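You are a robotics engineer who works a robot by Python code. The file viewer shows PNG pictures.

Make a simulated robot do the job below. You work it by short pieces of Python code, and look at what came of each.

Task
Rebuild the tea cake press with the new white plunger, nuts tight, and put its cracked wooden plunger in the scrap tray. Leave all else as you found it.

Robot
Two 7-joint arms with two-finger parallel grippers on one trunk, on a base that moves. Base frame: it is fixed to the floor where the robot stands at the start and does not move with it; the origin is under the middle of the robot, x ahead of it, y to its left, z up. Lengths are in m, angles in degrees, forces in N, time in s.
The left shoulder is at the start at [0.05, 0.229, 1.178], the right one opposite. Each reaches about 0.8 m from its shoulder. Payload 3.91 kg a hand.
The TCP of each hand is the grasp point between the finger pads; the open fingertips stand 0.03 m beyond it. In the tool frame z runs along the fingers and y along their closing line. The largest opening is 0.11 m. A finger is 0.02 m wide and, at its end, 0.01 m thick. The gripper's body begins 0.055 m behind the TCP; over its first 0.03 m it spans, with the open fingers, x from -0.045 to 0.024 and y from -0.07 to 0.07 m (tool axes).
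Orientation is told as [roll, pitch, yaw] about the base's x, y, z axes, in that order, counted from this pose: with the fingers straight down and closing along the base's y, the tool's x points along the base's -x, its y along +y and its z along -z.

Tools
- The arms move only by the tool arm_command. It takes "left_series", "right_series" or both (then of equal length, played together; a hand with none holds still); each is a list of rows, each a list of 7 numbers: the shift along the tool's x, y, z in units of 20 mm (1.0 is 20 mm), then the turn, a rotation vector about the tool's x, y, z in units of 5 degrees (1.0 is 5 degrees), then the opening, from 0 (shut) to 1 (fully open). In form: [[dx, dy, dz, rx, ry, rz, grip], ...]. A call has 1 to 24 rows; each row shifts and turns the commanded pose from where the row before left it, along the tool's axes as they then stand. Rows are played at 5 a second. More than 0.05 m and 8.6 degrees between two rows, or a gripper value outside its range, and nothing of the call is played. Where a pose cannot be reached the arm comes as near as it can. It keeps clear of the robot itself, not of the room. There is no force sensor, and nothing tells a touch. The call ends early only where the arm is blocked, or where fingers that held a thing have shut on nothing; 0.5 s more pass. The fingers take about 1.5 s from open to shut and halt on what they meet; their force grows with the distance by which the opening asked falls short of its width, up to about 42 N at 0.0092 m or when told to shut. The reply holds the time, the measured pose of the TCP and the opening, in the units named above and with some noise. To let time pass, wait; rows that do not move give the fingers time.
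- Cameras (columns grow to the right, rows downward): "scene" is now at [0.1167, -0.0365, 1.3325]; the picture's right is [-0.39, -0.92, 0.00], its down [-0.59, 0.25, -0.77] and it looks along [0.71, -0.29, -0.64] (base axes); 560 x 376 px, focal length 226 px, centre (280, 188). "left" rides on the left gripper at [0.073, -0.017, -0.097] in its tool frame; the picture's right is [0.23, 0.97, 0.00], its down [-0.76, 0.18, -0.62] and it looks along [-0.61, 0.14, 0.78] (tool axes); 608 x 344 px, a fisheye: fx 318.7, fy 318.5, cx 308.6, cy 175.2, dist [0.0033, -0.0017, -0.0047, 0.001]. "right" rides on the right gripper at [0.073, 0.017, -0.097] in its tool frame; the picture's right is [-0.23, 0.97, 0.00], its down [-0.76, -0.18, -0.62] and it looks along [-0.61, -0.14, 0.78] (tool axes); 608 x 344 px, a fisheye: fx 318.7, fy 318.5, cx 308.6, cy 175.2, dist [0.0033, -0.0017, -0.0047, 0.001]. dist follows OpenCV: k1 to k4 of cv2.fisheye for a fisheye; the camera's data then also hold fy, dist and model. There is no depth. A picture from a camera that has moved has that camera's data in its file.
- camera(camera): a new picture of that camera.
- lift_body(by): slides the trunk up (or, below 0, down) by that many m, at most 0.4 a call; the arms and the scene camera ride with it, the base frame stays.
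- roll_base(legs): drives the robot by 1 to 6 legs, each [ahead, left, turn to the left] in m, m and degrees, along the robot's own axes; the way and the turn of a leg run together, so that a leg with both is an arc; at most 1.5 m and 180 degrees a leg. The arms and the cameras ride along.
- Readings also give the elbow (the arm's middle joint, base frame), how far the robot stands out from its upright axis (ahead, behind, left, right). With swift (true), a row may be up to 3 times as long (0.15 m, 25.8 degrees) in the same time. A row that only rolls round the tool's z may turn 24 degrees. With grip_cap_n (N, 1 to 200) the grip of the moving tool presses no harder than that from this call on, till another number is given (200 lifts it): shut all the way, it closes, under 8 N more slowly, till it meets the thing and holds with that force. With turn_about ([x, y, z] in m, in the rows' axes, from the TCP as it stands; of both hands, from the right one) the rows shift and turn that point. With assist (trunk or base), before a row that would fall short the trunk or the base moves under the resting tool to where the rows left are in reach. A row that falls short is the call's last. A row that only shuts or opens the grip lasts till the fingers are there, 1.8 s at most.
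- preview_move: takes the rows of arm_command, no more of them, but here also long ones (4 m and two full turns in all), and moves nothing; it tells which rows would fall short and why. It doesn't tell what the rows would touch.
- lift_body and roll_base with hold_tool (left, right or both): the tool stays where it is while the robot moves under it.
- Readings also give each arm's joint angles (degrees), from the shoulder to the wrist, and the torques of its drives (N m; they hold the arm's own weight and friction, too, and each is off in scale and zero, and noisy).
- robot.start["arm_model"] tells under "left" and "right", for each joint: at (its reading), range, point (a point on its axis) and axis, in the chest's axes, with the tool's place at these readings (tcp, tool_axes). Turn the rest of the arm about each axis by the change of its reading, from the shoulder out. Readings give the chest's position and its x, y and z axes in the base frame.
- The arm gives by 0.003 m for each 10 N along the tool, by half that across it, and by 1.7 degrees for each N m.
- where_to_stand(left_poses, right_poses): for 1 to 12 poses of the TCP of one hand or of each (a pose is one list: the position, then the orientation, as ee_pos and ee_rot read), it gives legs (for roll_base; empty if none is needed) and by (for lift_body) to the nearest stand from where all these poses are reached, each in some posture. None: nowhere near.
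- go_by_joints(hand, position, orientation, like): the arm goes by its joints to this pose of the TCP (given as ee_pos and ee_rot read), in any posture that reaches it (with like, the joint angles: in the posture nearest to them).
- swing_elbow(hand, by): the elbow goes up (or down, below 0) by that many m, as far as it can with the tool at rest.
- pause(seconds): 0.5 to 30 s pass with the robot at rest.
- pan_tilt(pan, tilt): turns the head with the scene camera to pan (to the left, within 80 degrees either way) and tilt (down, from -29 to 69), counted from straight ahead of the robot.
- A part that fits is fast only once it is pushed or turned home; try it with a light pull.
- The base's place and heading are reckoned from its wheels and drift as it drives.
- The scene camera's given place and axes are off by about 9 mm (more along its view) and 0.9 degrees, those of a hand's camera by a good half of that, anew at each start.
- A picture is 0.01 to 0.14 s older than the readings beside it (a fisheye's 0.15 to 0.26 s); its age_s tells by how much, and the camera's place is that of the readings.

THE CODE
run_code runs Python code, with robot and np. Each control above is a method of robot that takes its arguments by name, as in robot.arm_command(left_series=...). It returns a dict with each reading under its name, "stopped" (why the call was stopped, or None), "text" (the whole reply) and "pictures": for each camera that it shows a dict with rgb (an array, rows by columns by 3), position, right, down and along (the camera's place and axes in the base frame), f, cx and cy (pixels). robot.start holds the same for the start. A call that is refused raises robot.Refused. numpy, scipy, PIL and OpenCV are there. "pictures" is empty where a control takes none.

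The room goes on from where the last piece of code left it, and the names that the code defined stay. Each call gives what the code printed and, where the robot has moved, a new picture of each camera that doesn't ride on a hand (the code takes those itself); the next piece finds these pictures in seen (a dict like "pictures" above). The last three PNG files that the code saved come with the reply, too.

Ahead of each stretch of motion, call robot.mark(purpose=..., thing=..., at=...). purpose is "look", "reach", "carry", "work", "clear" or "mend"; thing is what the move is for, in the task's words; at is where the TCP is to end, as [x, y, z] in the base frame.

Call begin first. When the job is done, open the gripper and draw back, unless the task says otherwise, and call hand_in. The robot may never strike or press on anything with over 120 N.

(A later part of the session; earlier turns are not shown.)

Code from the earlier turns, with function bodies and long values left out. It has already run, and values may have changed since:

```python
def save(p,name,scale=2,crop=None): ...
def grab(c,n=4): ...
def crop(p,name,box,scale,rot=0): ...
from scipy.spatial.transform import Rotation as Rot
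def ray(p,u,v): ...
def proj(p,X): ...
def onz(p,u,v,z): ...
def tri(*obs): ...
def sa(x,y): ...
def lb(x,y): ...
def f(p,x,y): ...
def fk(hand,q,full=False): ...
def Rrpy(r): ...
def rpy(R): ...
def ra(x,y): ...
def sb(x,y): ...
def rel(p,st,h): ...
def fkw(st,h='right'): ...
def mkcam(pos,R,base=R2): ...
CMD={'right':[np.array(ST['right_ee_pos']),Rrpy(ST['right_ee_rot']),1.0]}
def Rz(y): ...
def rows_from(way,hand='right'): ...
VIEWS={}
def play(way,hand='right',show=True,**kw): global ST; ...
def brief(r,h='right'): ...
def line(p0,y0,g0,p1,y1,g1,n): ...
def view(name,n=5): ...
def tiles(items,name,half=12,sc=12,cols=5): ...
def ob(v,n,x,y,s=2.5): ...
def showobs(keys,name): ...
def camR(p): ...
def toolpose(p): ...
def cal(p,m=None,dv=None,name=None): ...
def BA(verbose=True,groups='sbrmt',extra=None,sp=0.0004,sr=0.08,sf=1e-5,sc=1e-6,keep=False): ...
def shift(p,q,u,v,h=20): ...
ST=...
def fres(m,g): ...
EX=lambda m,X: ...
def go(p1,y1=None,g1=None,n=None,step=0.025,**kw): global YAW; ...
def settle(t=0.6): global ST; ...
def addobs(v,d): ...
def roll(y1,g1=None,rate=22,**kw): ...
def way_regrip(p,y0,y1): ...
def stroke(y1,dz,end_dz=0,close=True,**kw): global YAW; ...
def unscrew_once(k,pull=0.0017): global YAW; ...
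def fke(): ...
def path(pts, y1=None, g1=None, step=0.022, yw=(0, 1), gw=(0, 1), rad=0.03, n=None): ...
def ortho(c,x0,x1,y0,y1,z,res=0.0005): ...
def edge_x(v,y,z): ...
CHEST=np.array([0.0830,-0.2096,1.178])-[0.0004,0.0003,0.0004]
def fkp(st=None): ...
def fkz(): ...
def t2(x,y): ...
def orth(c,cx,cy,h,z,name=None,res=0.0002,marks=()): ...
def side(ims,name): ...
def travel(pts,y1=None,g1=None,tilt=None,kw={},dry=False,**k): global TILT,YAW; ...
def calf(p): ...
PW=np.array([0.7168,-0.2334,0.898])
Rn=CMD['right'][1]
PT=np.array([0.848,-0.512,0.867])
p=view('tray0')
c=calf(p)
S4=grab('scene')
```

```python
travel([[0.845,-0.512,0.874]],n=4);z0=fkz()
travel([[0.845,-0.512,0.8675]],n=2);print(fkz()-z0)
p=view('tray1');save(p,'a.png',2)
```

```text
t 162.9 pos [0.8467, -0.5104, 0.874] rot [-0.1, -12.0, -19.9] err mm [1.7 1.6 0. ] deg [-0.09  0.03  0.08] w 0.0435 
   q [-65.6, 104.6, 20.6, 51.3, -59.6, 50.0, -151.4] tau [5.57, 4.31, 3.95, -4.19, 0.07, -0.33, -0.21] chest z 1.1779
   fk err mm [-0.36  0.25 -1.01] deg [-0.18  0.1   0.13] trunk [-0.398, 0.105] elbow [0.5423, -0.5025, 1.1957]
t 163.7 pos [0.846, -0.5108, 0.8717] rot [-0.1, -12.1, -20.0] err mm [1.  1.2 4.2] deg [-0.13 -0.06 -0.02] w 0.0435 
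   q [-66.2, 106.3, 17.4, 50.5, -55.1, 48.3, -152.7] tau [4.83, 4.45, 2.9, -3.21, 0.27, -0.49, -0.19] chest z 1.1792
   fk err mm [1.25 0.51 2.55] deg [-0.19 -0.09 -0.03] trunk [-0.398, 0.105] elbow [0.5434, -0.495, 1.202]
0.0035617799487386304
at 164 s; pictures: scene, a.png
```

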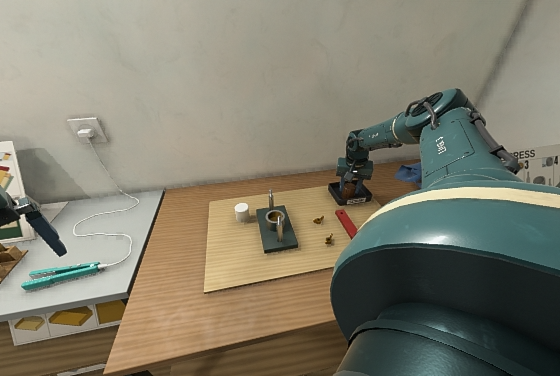

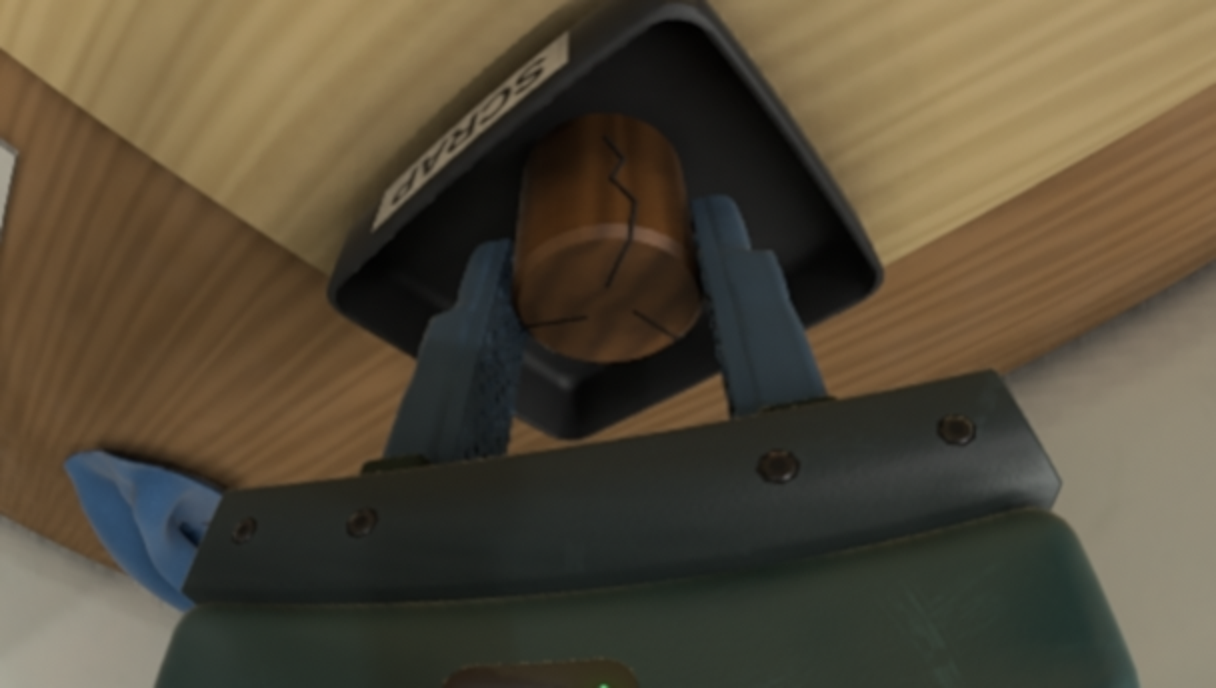

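```python
robot.mark(purpose="clear",thing="cracked wooden plunger",at=[0.845,-0.512,0.92])
Rn=CMD['right'][1]
play([(np.array([0.845,-0.512,0.870]),Rn,0.0),(np.array([0.845,-0.512,0.870]),Rn,0.58)]);view('tray2',2)
PWH=np.array([0.7778,-0.1305,0.864])
robot.mark(purpose="reach",thing="new white plunger",at=PWH.tolist())
travel([[0.84,-0.51,0.985],[PWH[0],PWH[1],0.985],[PWH[0],PWH[1],0.925]],6.3,0.6,rad=0.055,yw=(0.15,0.9),step=0.028);settle(0.6)
p=view('v9');save(p,'a.png',2);c=calf(p)
side([orth(c,0.7815,-0.1297,0.035,0.8545,res=0.00015,marks=[(0.7815,-0.1297,0.022)]),orth(c,0.7205,-0.2328,0.035,0.8635,res=0.00015,marks=[(0.7205,-0.2328,0.029)])],'b.png')
S4=grab('scene');crop(S4,'c.png',(215,155,385,260),7)
```

```text
t 164.4 pos [0.8458, -0.5112, 0.8707] rot [0.1, -12.1, -20.1] err mm [0.8 0.8 0.7] deg [ 0.06 -0.13 -0.08] w 0.0642 
   q [-66.3, 106.1, 17.5, 50.5, -54.9, 48.2, -152.9] tau [5.98, 4.67, 2.98, -3.88, -0.05, -0.23, -0.13] chest z 1.179
t 168.5 pos [0.7796, -0.1295, 0.9274] rot [-0.1, -12.0, 6.4] err mm [1.8 1.  2.4] deg [-0.1  -0.01  0.08] w 0.0642 
   q [-64.4, 140.2, 26.7, 73.1, -63.4, 48.7, -126.3] tau [11.26, 2.49, 4.35, -3.71, -0.09, -0.24, -0.08] chest z 1.1789
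   fk err mm [ 0.91 -0.55 -0.46] deg [-0.19  0.02 -0.03] trunk [-0.398, 0.105] elbow [0.573, -0.3316, 1.2708]
at 169 s; pictures: scene, a.png, b.png, c.png
```

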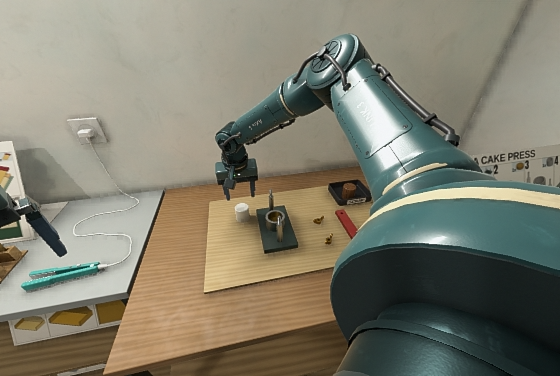

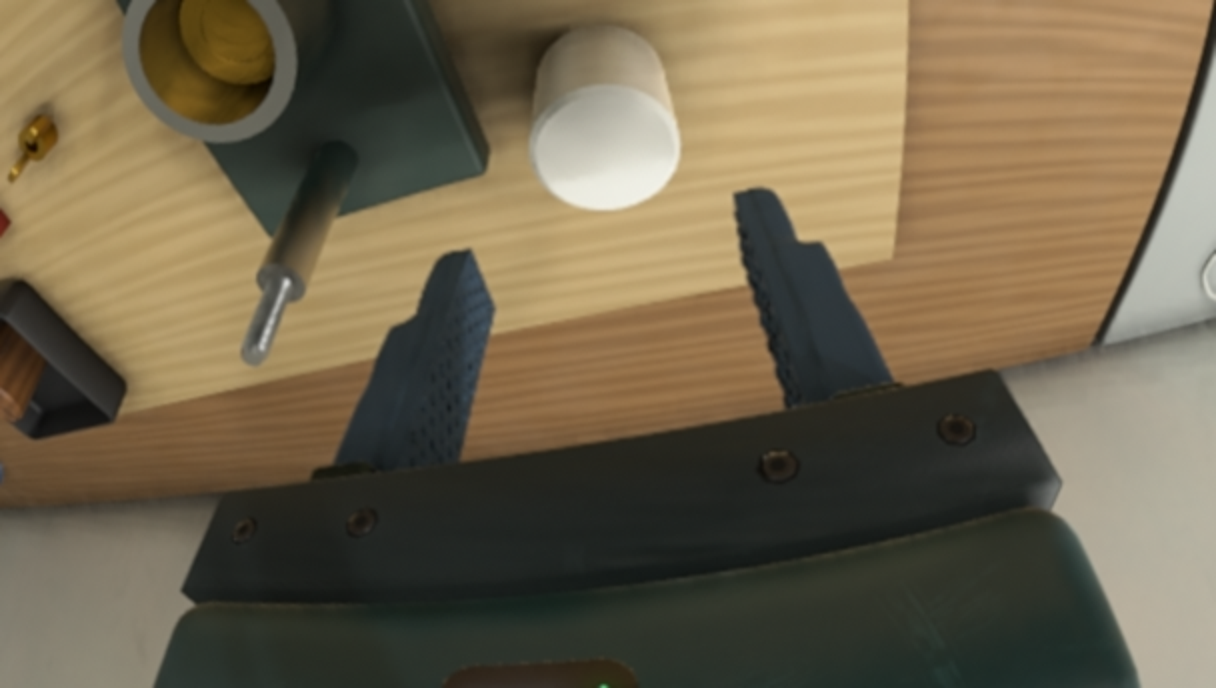

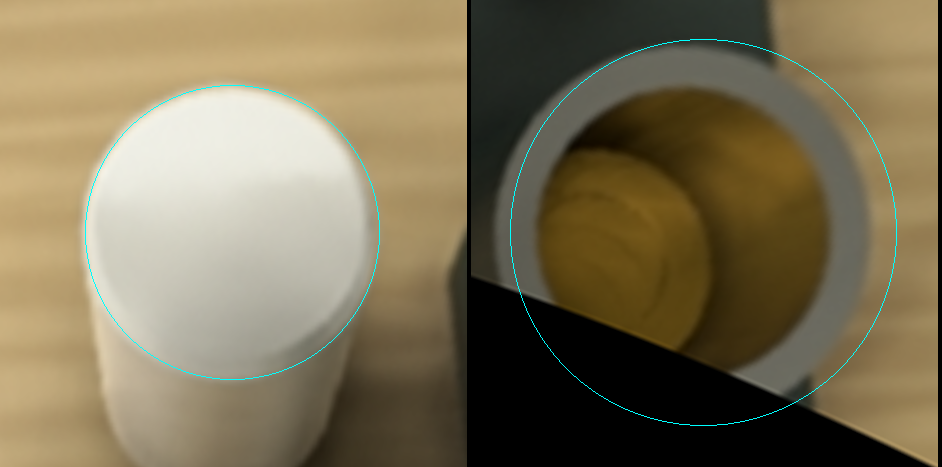

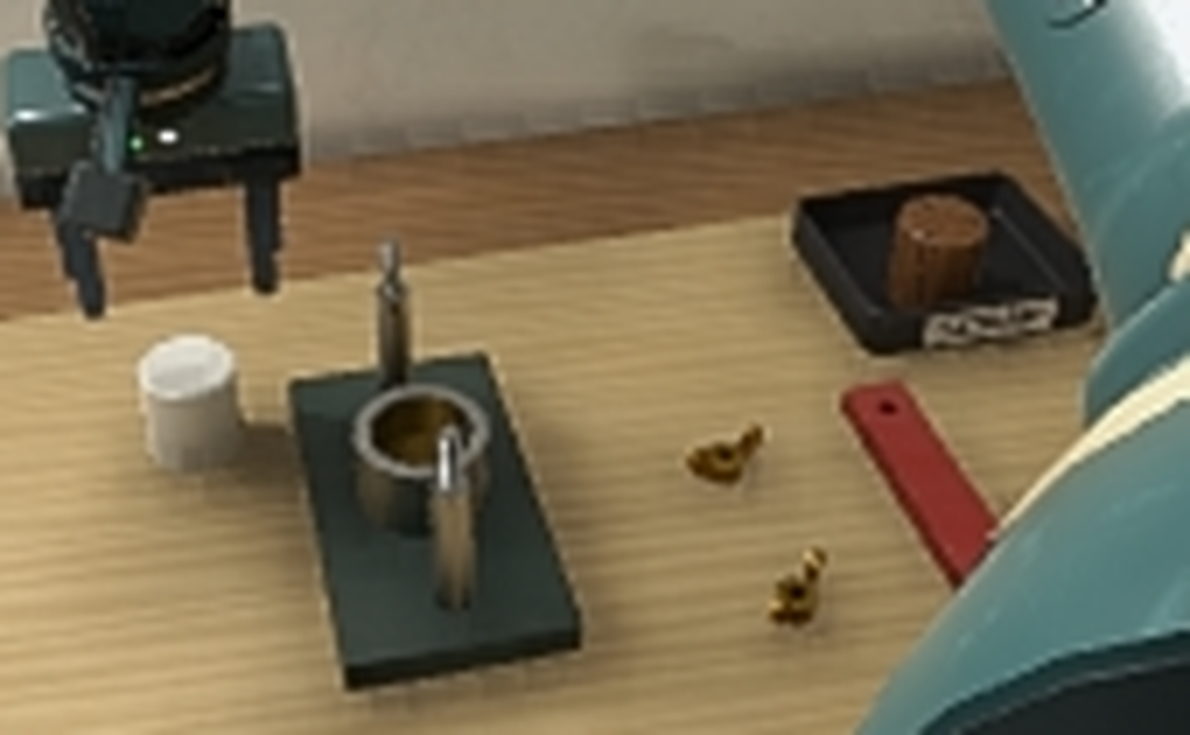

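```python
travel([PWH],g1=0.56,n=6,dry=True)
travel([PWH-[0,0,0.01]],g1=0.56,n=6,dry=True)
```

```text
6 right hand would fall short: row 4, 5, 6 (row 4: joint 1, 2 at its end (1 is at the shoulder); short by 0.007 m and 0.0 degrees; another posture of the arm reaches the last pose; with assist the robot looks for a place from which the rows are in reach)
6 right hand would fall short: row 4, 5, 6 (row 4: joint 1, 2 at its end (1 is at the shoulder); short by 0.014 m and 0.0 degrees; another posture of the arm reaches the last pose; with assist the robot looks for a place from which the rows are in reach)
at 169 s; pictures: scene
```

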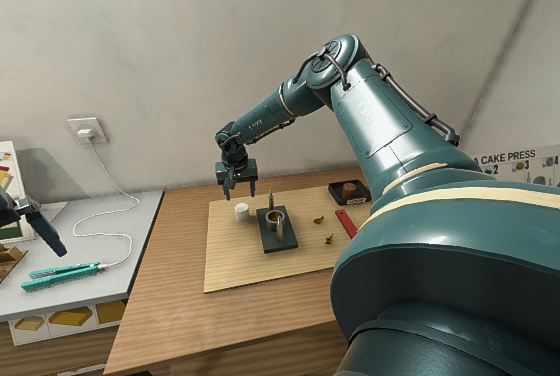

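```python
c2=cal(VIEWS['v2']);hd=np.radians(42.8);Bx=np.array([np.cos(hd),np.sin(hd),0]);By=np.array([-np.sin(hd),np.cos(hd),0]);O=np.array([0.083,-0.21,0])
for n,xy,ys in [('Lknee',(195,85),(0.08,0.1,0.12)),('Rhip',(232,540),(-0.08,-0.1,-0.12)),('Rthigh',(310,390),(-0.08,-0.1,-0.12)),('Rthigh2',(385,225),(-0.08,-0.1,-0.12)),('Lthigh',(70,290),(0.08,0.1,0.12))]:
    o,d=ray(*f(c2,*xy))
    for y in ys:
        Q=o+d*(y-(o-O)@By)/(d@By);print(n,y,'ahead %.3f z %.3f'%((Q-O)@Bx,Q[2]),Q)
crop(VIEWS['v2'],'a.png',(0,0,260,300),4)
save(grab('left'),'b.png',2)
print(ST['text'])
```

```text
Lknee 0.08 ahead 0.182 z 0.539 [ 0.1623 -0.0275  0.5391]
Lknee 0.1 ahead 0.169 z 0.511 [ 0.1394 -0.0215  0.5109]
Lknee 0.12 ahead 0.157 z 0.483 [ 0.1164 -0.0156  0.4828]
Rhip -0.08 ahead -0.145 z 0.731 [ 0.031  -0.3672  0.7312]
Rhip -0.1 ahead -0.100 z 0.762 [ 0.0772 -0.3516  0.7617]
Rhip -0.12 ahead -0.056 z 0.792 [ 0.1234 -0.3361  0.7923]
Rthigh -0.08 ahead -0.107 z 0.548 [ 0.0585 -0.3417  0.548 ]
Rthigh -0.1 ahead -0.066 z 0.592 [ 0.1027 -0.3281  0.592 ]
Rthigh -0.12 ahead -0.024 z 0.636 [ 0.1468 -0.3144  0.6361]
Rthigh2 -0.08 ahead 0.002 z 0.372 [ 0.139  -0.2672  0.3721]
Rthigh2 -0.1 ahead 0.036 z 0.429 [ 0.1772 -0.259   0.4291]
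Rthigh2 -0.12 ahead 0.069 z 0.486 [ 0.2155 -0.2509  0.4861]
Lthigh 0.08 ahead 0.070 z 0.722 [ 0.0803 -0.1035  0.7223]
Lthigh 0.1 ahead 0.052 z 0.703 [ 0.0535 -0.101   0.7027]
Lthigh 0.12 ahead 0.034 z 0.683 [ 0.0267 -0.0986  0.683 ]
time: 169.1
left_ee_pos: [0.4259, 0.1495, 1.0857]
left_ee_rot: [0.0, -0.1, 42.8]
left_gripper_width: 0.11
left_joint angles: [105.7, 15.0, -95.2, 78.6, -74.9, 92.0, -116.8]
left_joint torques: [15.68, 0.45, 6.26, 0.31, -0.21, -0.1, -0.02]
left_elbow: [0.1376, 0.2389, 1.2616]
right_ee_pos: [0.7794, -0.1298, 0.9277]
right_ee_rot: [-0.1, -12.0, 6.4]
right_gripper_width: 0.0642
right_joint angles: [-64.3, 140.1, 26.7, 73.2, -63.4, 48.7, -126.3]
right_joint torques: [11.41, 1.99, 4.26, -3.83, -0.02, -0.17, -0.17]
right_elbow: [0.573, -0.3316, 1.2708]
trunk travel left (down, up): [-0.398, 0.105]
robot x, y, heading: [0.0818, -0.2105, 42.8]
stands out: [0.607, 0.295, 0.352, 0.491]
chest position: [0.084, -0.2095, 1.1789]
chest axes: [[0.7333, 0.6799, 0.0], [-0.6799, 0.7333, 0.0], [0.0, 0.0, 1.0]]
head pan, tilt: [-48.0, 35.0]
at 169 s; pictures: a.png, b.png
```

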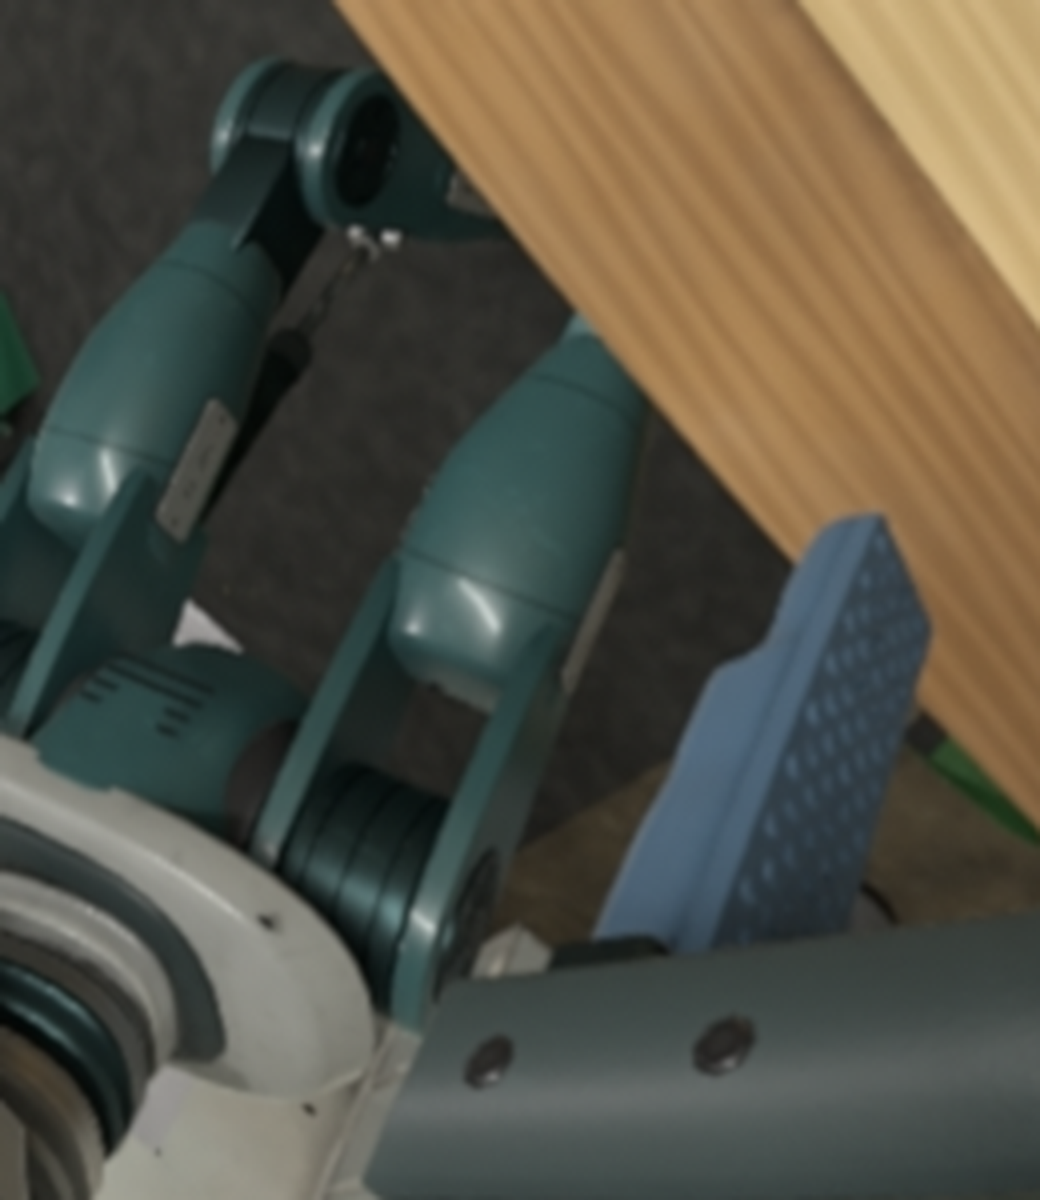

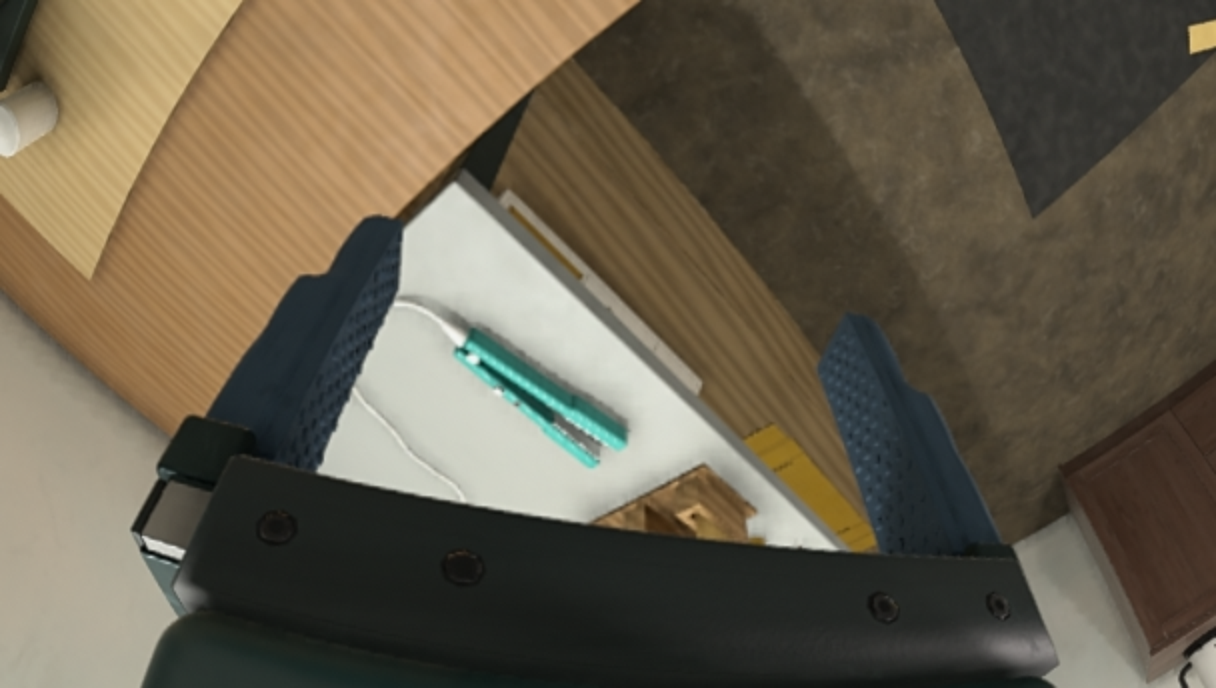

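```python
r=robot.lift_body(by=-0.06);ST=r;print(r['stopped']);settle(0.6);print(ST['text'])
CHEST=CHEST+[0,0,-0.06];CMD['right'][0]=CMD['right'][0]+[0,0,-0.06]
brief(ST);fke()
p=view('w_open');save(p,'a.png',2)
tiles([(n,VIEWS[n],303,135) for n in ['pl_open','w_open']],'b.png',half=72,sc=5,cols=2)
```

```text
None
time: 171.0
left_ee_pos: [0.4253, 0.1511, 1.0266]
left_ee_rot: [0.0, -0.1, 42.8]
left_gripper_width: 0.11
left_joint angles: [105.7, 14.9, -95.0, 78.5, -74.9, 92.2, -116.8]
left_joint torques: [15.35, 0.77, 6.05, 0.22, -0.19, -0.02, 0.05]
left_elbow: [0.1376, 0.2364, 1.1964]
right_ee_pos: [0.7792, -0.1292, 0.8668]
right_ee_rot: [-0.1, -12.0, 6.4]
right_gripper_width: 0.0642
right_joint angles: [-64.5, 139.5, 27.9, 73.3, -64.7, 49.4, -125.8]
right_joint torques: [10.79, 2.71, 4.29, -3.83, -0.01, -0.18, -0.17]
right_elbow: [0.5722, -0.332, 1.2037]
trunk travel left (down, up): [-0.338, 0.165]
robot x, y, heading: [0.0818, -0.2105, 42.8]
stands out: [0.607, 0.295, 0.352, 0.494]
chest position: [0.0824, -0.2086, 1.1185]
chest axes: [[0.7333, 0.6799, 0.0], [-0.6799, 0.7333, 0.0], [0.0, 0.0, 1.0]]
head pan, tilt: [-48.0, 35.0]
t 171.0 pos [0.7792, -0.1292, 0.8668] rot [-0.1, -12.0, 6.4] err mm [1.4 1.3 1.8] deg [-0.1  -0.01  0.08] w 0.0642 
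   q [-64.5, 139.5, 27.9, 73.3, -64.7, 49.4, -125.8] tau [10.79, 2.71, 4.29, -3.83, -0.01, -0.18, -0.17] chest z 1.1185
   fk err mm [ 0.94 -0.4   1.61] deg [-0.09 -0.08 -0.03] trunk [-0.338, 0.165] elbow [0.5722, -0.332, 1.2037]
at 171 s; pictures: scene, a.png, b.png
```

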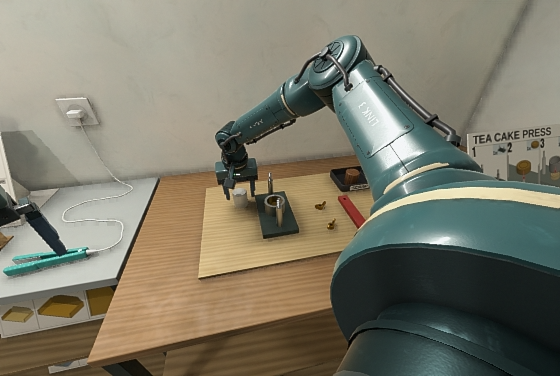

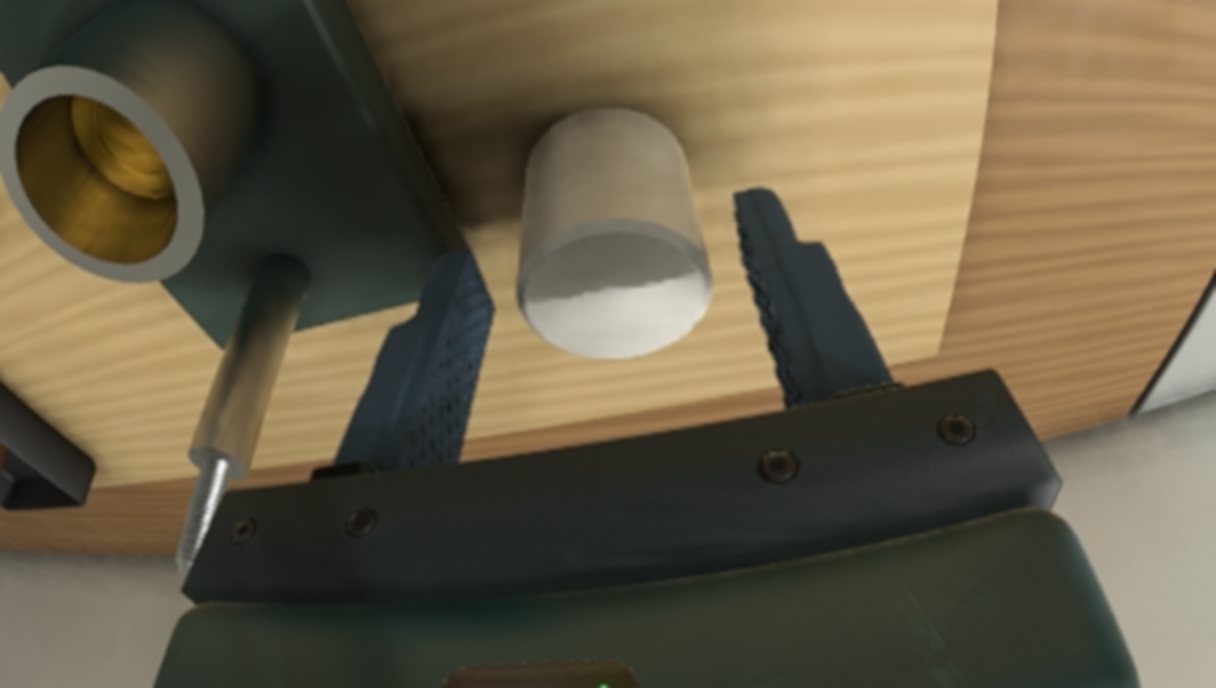

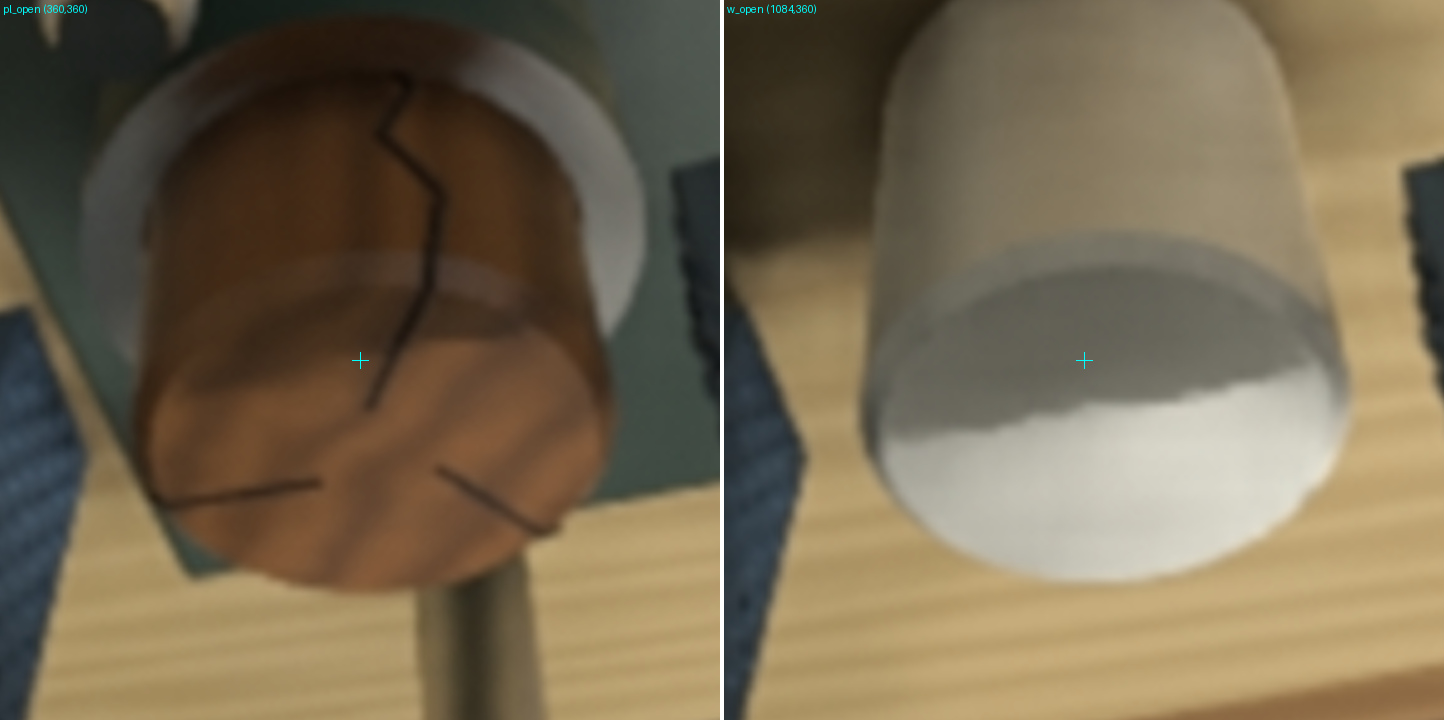

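```python
Rn=CMD['right'][1];q=CMD['right'][0]+[-0.001,0.0005,0]
play([(q,Rn,0.5),(q,Rn,0.0)],grip_cap_n=20);fke();p=view('w_g0')
assert 0.04<ST['right_gripper_width']<0.047
robot.mark(purpose="carry",thing="new white plunger",at=PW.tolist())
travel([[0.772,-0.13,0.945],[0.718,-0.16,0.95],PW+[0,0,0.045]],rad=0.04,step=0.016);settle(0.7);fke()
p=view('w_g1');save(p,'a.png',2)
tiles([(n,VIEWS[n],303,100) for n in ['pl_g1','w_g1']],'b.png',half=90,sc=4,cols=2)
```

```text
t 172.6 pos [0.7778, -0.13, 0.8668] rot [-0.1, -12.0, 6.4] err mm [1.  0.  1.8] deg [-0.1  -0.01  0.08] w 0.0432 
   q [-64.5, 139.7, 27.8, 73.5, -64.7, 49.3, -125.4] tau [11.11, 2.41, 4.41, -3.92, -0.01, -0.17, -0.15] chest z 1.1185
   fk err mm [0.49 0.21 0.91] deg [-0.13 -0.03 -0.12] trunk [-0.338, 0.165] elbow [0.5749, -0.3312, 1.2074]
t 175.6 pos [0.7191, -0.2331, 0.947] rot [-0.1, -12.0, 6.4] err mm [2.3 0.3 4. ] deg [-0.1  -0.01  0.08] w 0.0429 
   q [-30.2, 122.4, 11.1, 101.2, -76.2, 57.6, -120.7] tau [7.18, 6.28, 6.29, -3.06, -0.02, -0.09, -0.15] chest z 1.1185
   fk err mm [1.53 0.31 1.93] deg [-0.16 -0.03  0.01] trunk [-0.338, 0.165] elbow [0.5268, -0.4646, 1.2523]
   fk err mm [1.06 0.22 1.19] deg [-0.18  0.12 -0.03] trunk [-0.338, 0.165] elbow [0.5268, -0.4646, 1.2523]
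at 176 s; pictures: scene, a.png, b.png
```

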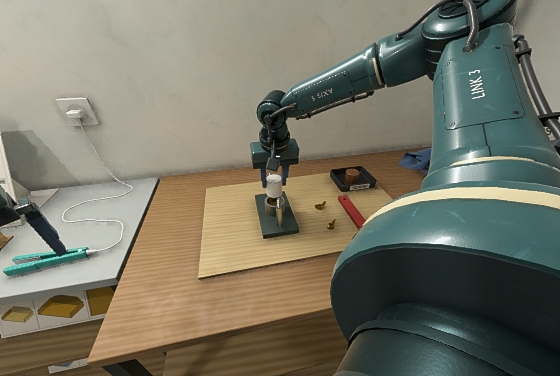

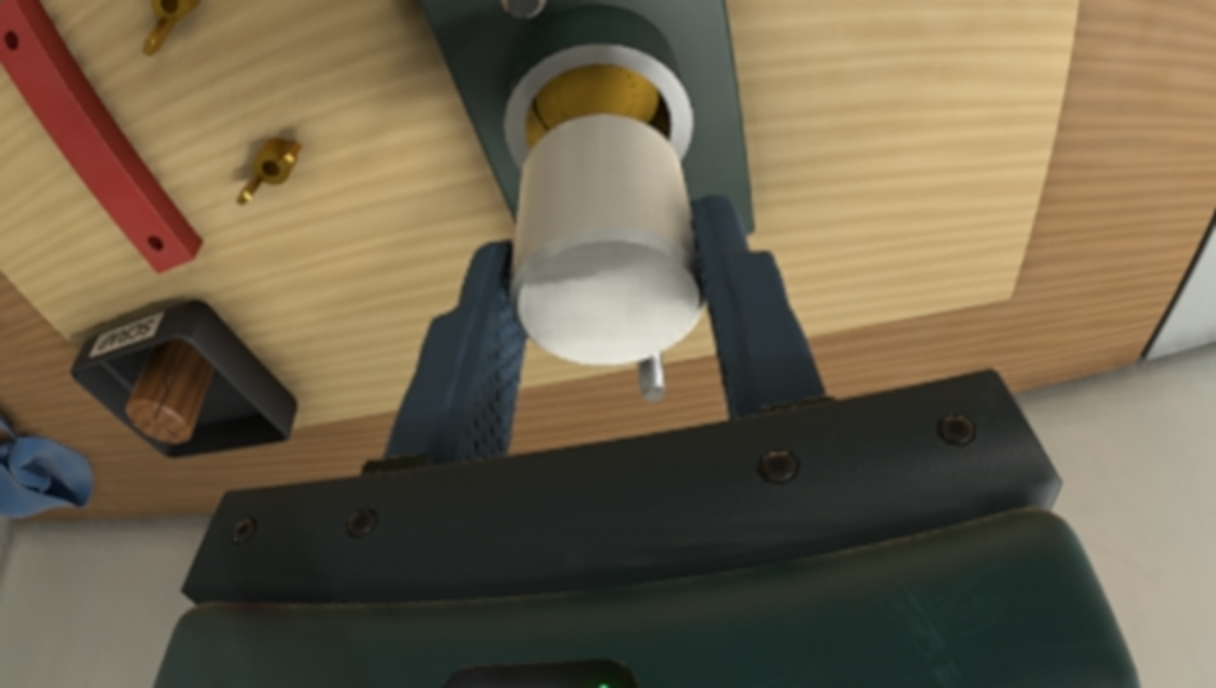

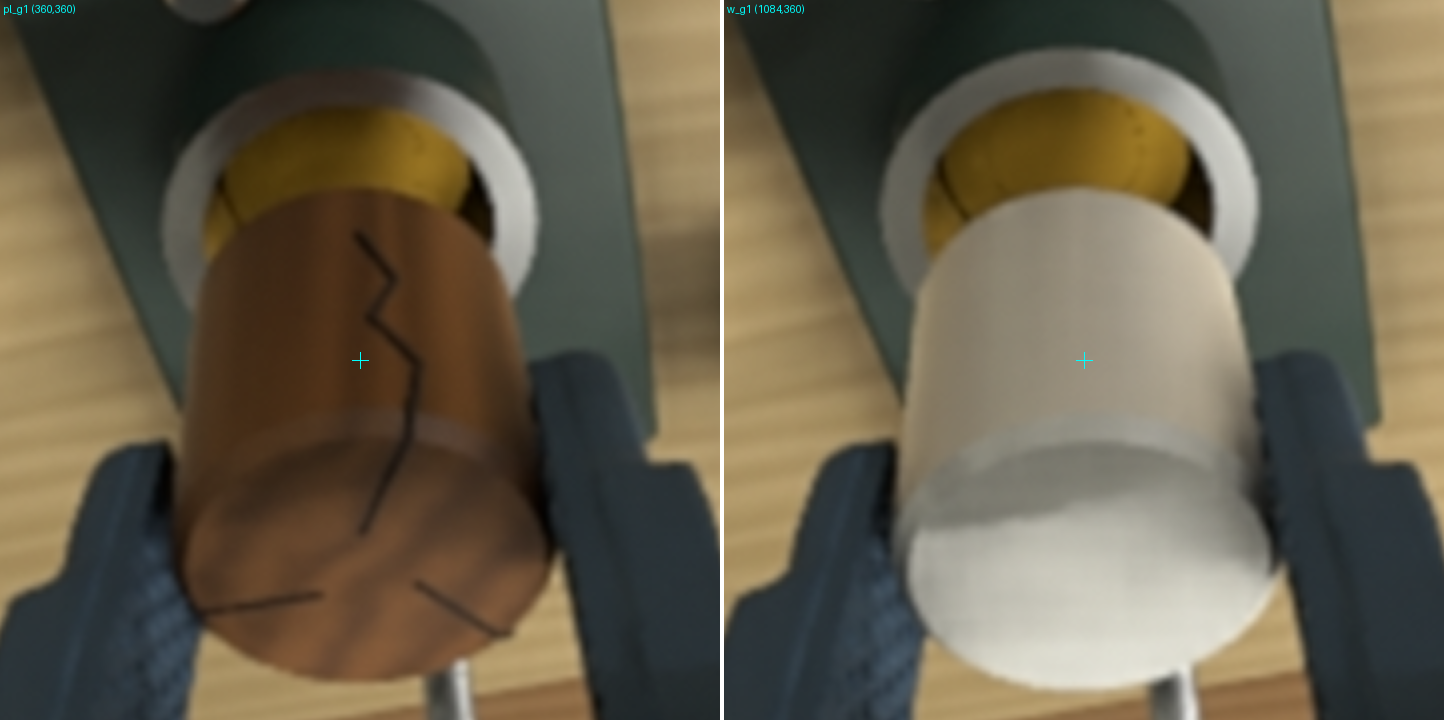

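```python
print('ref',fkp(VIEWS['pl_g0']['st']),fkp(VIEWS['pl_g1']['st']))
travel([[0.7152,-0.2335,0.9245]],n=3);settle(0.5);print(fkp())
p=view('w_g2')
tiles([(n,VIEWS[n],303,100) for n in ['pl_g1','w_g2','pl_g0']],'b.png',half=60,sc=4,cols=3)
side([orth(calf(VIEWS[v]),0.7205,-0.2328,0.035,0.862,res=0.0002,marks=[(0.7205,-0.2328,0.029)]) for v in ['pl_g1','w_g1','w_g2','pl_g0']],'a.png')
```

```text
ref [ 0.7162 -0.2333  0.839 ] [ 0.7157 -0.2331  0.8836]
t 177.3 pos [0.7176, -0.2328, 0.9262] rot [-0.2, -12.0, 6.4] err mm [2.4 0.7 1.7] deg [-0.19 -0.02  0.06] w 0.0429 
   q [-32.8, 122.3, 10.8, 101.6, -77.8, 54.9, -119.2] tau [7.09, 5.77, 6.21, -2.33, -0.14, -0.27, -0.11] chest z 1.1185
   fk err mm [ 1.75 -0.09  1.22] deg [-0.13 -0.01 -0.1 ] trunk [-0.338, 0.165] elbow [0.532, -0.4587, 1.2507]
[ 0.7163 -0.2334  0.9255]
at 178 s; pictures: scene, b.png, a.png
```

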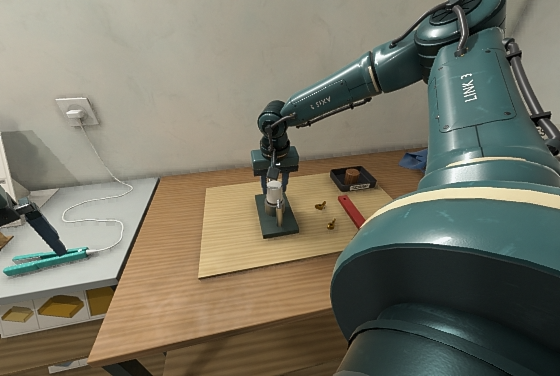

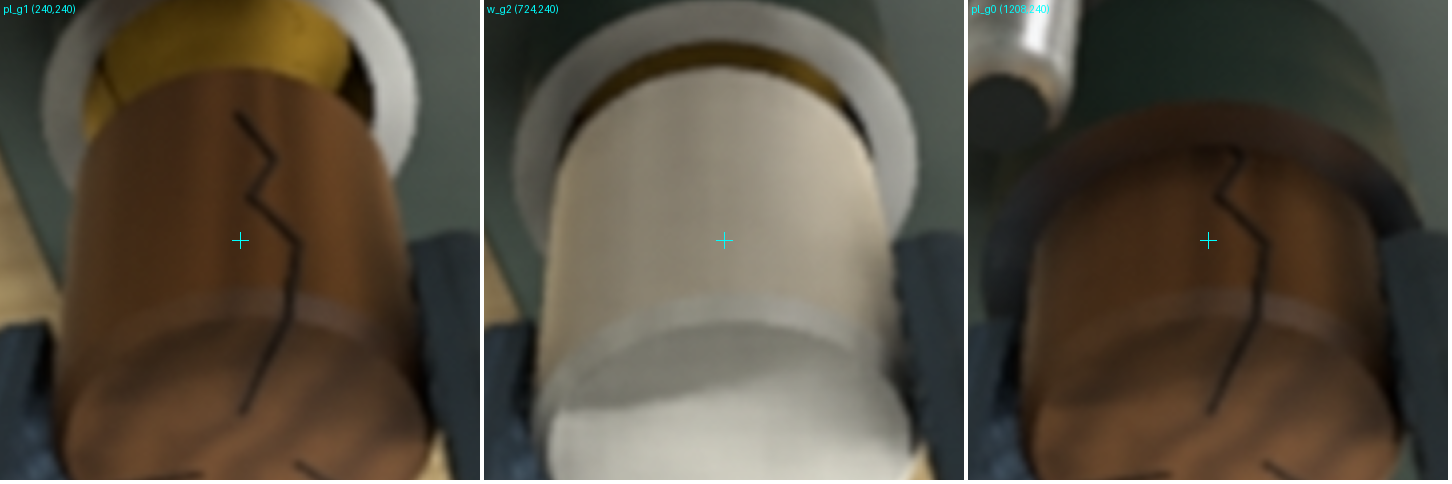

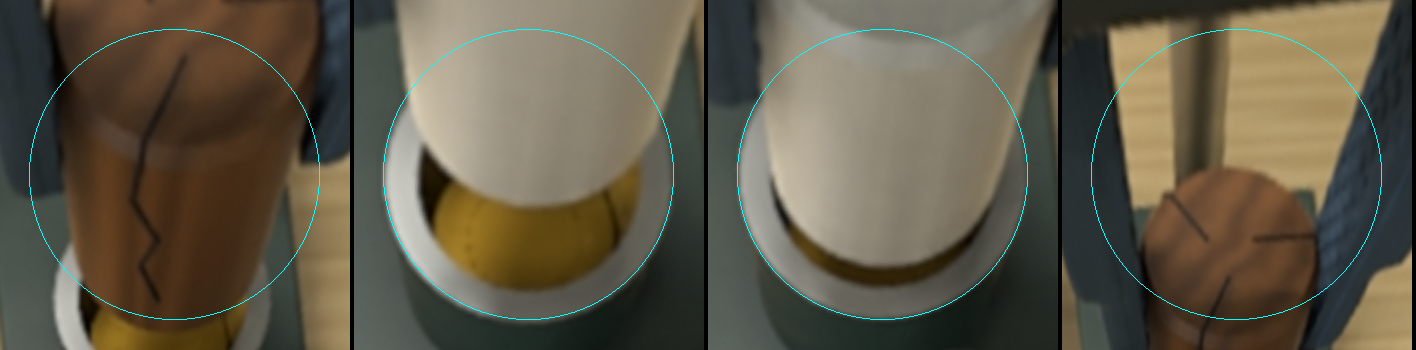

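```python
CH0=CHEST+[0,0,0.06]
def fkp(st=None):
    st=st or ST;t,R=fkw(st);return t-np.array(st['chest position'])+CH0+[0,0,-0.398-st['trunk travel left (down, up)'][0]]
def fke():
    R=fkw(ST)[1];t=fkp()
    print('   fk',t,'err mm',np.round((t-CMD['right'][0])*1e3,2),'deg',np.round(np.degrees(Rot.from_matrix(R@CMD['right'][1].T).as_rotvec()),2),'trunk',ST['trunk travel left (down, up)'][0])
travel([[0.7151,-0.2335,0.9145]],n=4)
if fkz()<0.003:
    travel([[0.7152,-0.2335,0.8965]],n=4)
settle(0.5);fke()
p=view('w_g3')
tiles([(n,VIEWS[n],303,115) for n in ['pl_g0','w_g3']],'b.png',half=90,sc=4,cols=2)
```

```text
t 178.9 pos [0.7168, -0.2324, 0.9171] rot [-0.1, -12.0, 6.4] err mm [1.7 1.1 2.6] deg [-0.1  -0.01  0.08] w 0.0429 
   q [-34.5, 122.4, 10.9, 101.6, -78.6, 53.4, -118.5] tau [7.23, 5.96, 6.02, -2.91, -0.16, -0.27, -0.1] chest z 1.1185
   fk [ 0.7166 -0.233   0.9156] err mm [1.51 0.53 1.06] deg [-0.11 -0.03 -0.01] trunk -0.338
t 180.0 pos [0.7158, -0.2326, 0.8994] rot [-0.1, -12.0, 6.4] err mm [0.6 0.9 2.9] deg [-0.1  -0.01  0.08] w 0.0429 
   q [-37.4, 122.6, 10.9, 101.4, -80.0, 50.8, -117.2] tau [7.14, 5.11, 5.31, -2.66, -0.16, -0.32, -0.16] chest z 1.1185
   fk [ 0.7168 -0.2335  0.8982] err mm [1.58 0.04 1.72] deg [-0.11 -0.14 -0.1 ] trunk -0.338
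   fk [ 0.7161 -0.2333  0.8979] err mm [0.88 0.22 1.4 ] deg [-0.12 -0.07 -0.03] trunk -0.338
at 181 s; pictures: scene, b.png
```

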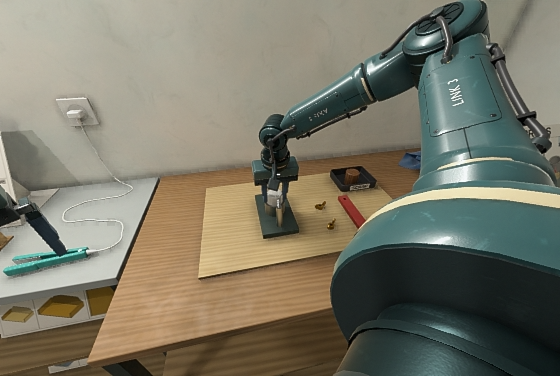

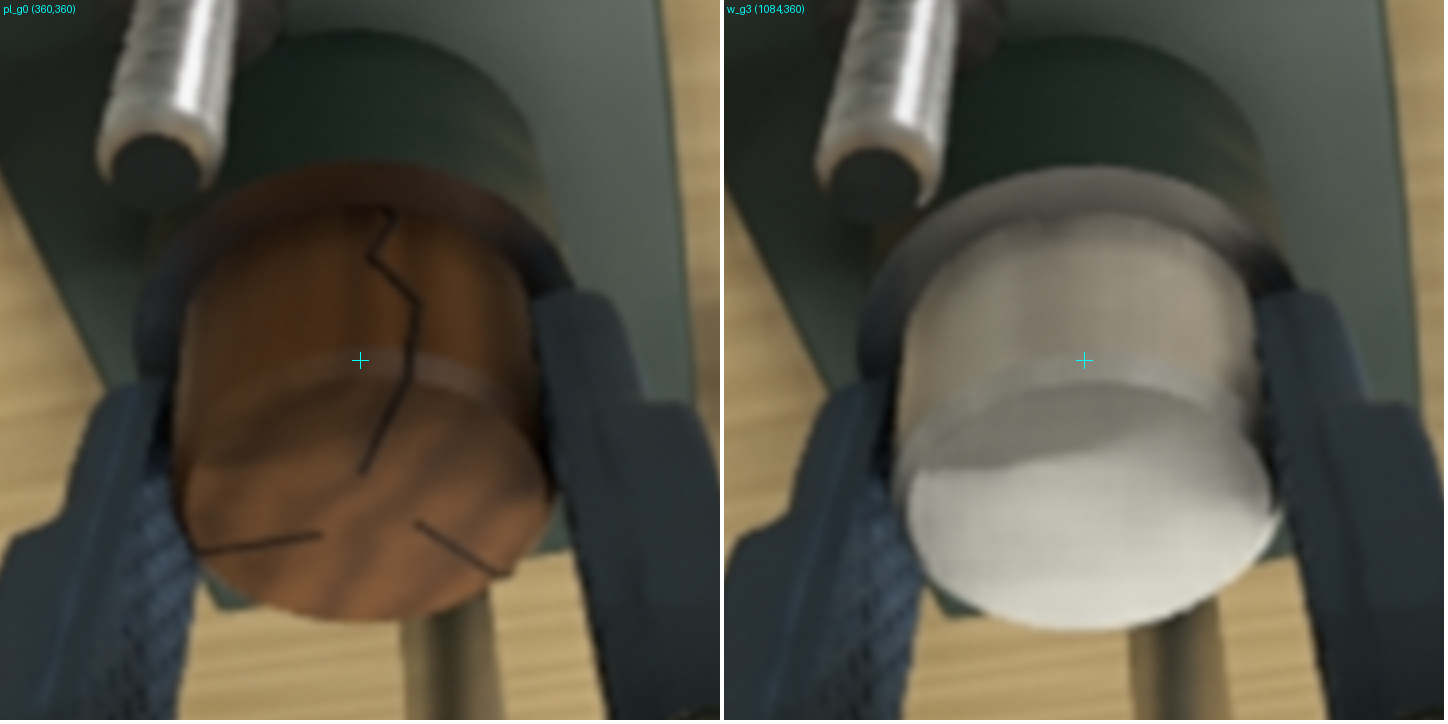

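```python
CMD['right'][0]=CMD['right'][0]+[0.001,0.0001,0.0011]
Rn=CMD['right'][1];q=CMD['right'][0]-[0,0,0.0015]
play([(q,Rn,0.0)]);fke()
robot.mark(purpose="clear",thing="new white plunger",at=[0.716,-0.233,0.96])
play([(q,Rn,0.55)]);view('w_rel',3)
robot.mark(purpose="reach",thing="red crossbar",at=[0.69,-0.465,0.842])
travel([[0.716,-0.2335,0.975],[0.69,-0.465,0.965],[0.69,-0.465,0.885]],6.4,0.44,tilt=0,rad=0.05,yw=(0.2,0.9),gw=(0.4,0.9));settle(0.6);fke()
p=view('v10');save(p,'a.png',2)
tiles([(n,VIEWS[n],303,115) for n in ['pl_open','w_rel']],'b.png',half=90,sc=4,cols=2)
c=calf(p);c1=calf(VIEWS['bar_rel']);hole=onz(c1,535/2,12/2,0.822);print(hole)
side([orth(cc,0.66,-0.465,0.06,0.822,res=0.0002,marks=[(hole[0],hole[1],0.005)]) for cc in (c1,c)],'c.png')
```

```text
t 180.9 pos [0.7158, -0.2326, 0.8993] rot [-0.1, -12.1, 6.4] err mm [-0.4  0.8  3.2] deg [-0.09 -0.11  0.08] w 0.0429 
   q [-37.5, 122.6, 10.9, 101.5, -80.0, 50.8, -117.2] tau [5.7, 5.21, 4.76, -2.01, 0.07, -0.32, -0.07] chest z 1.1185
   fk [ 0.7159 -0.2335  0.8974] err mm [-0.33 -0.15  1.33] deg [-0.19 -0.01 -0.03] trunk -0.338
t 181.5 pos [0.7166, -0.2322, 0.897] rot [-0.1, -12.1, 6.4] err mm [0.4 1.2 0.9] deg [-0.09 -0.11  0.08] w 0.0608 
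   q [-37.7, 122.6, 10.9, 101.5, -80.2, 50.5, -116.9] tau [7.59, 5.69, 5.58, -2.45, -0.08, -0.19, -0.16] chest z 1.1184
t 185.3 pos [0.693, -0.4642, 0.8854] rot [0.1, 0.0, 6.6] err mm [3.  0.8 0.4] deg [0.1  0.01 0.2 ] w 0.049 
   q [22.1, 112.6, -53.6, 96.5, -69.4, 59.8, -157.4] tau [2.32, 9.04, 5.64, -2.12, 0.1, -0.12, -0.13] chest z 1.1188
   fk [ 0.6912 -0.4646  0.8838] err mm [ 1.23  0.37 -1.22] deg [0.19 0.08 0.15] trunk -0.338
   fk [ 0.6912 -0.4637  0.8841] err mm [ 1.17  1.31 -0.85] deg [0.26 0.05 0.17] trunk -0.338
[ 0.6289 -0.4708  0.822 ]
at 186 s; pictures: scene, a.png, b.png, c.png
```

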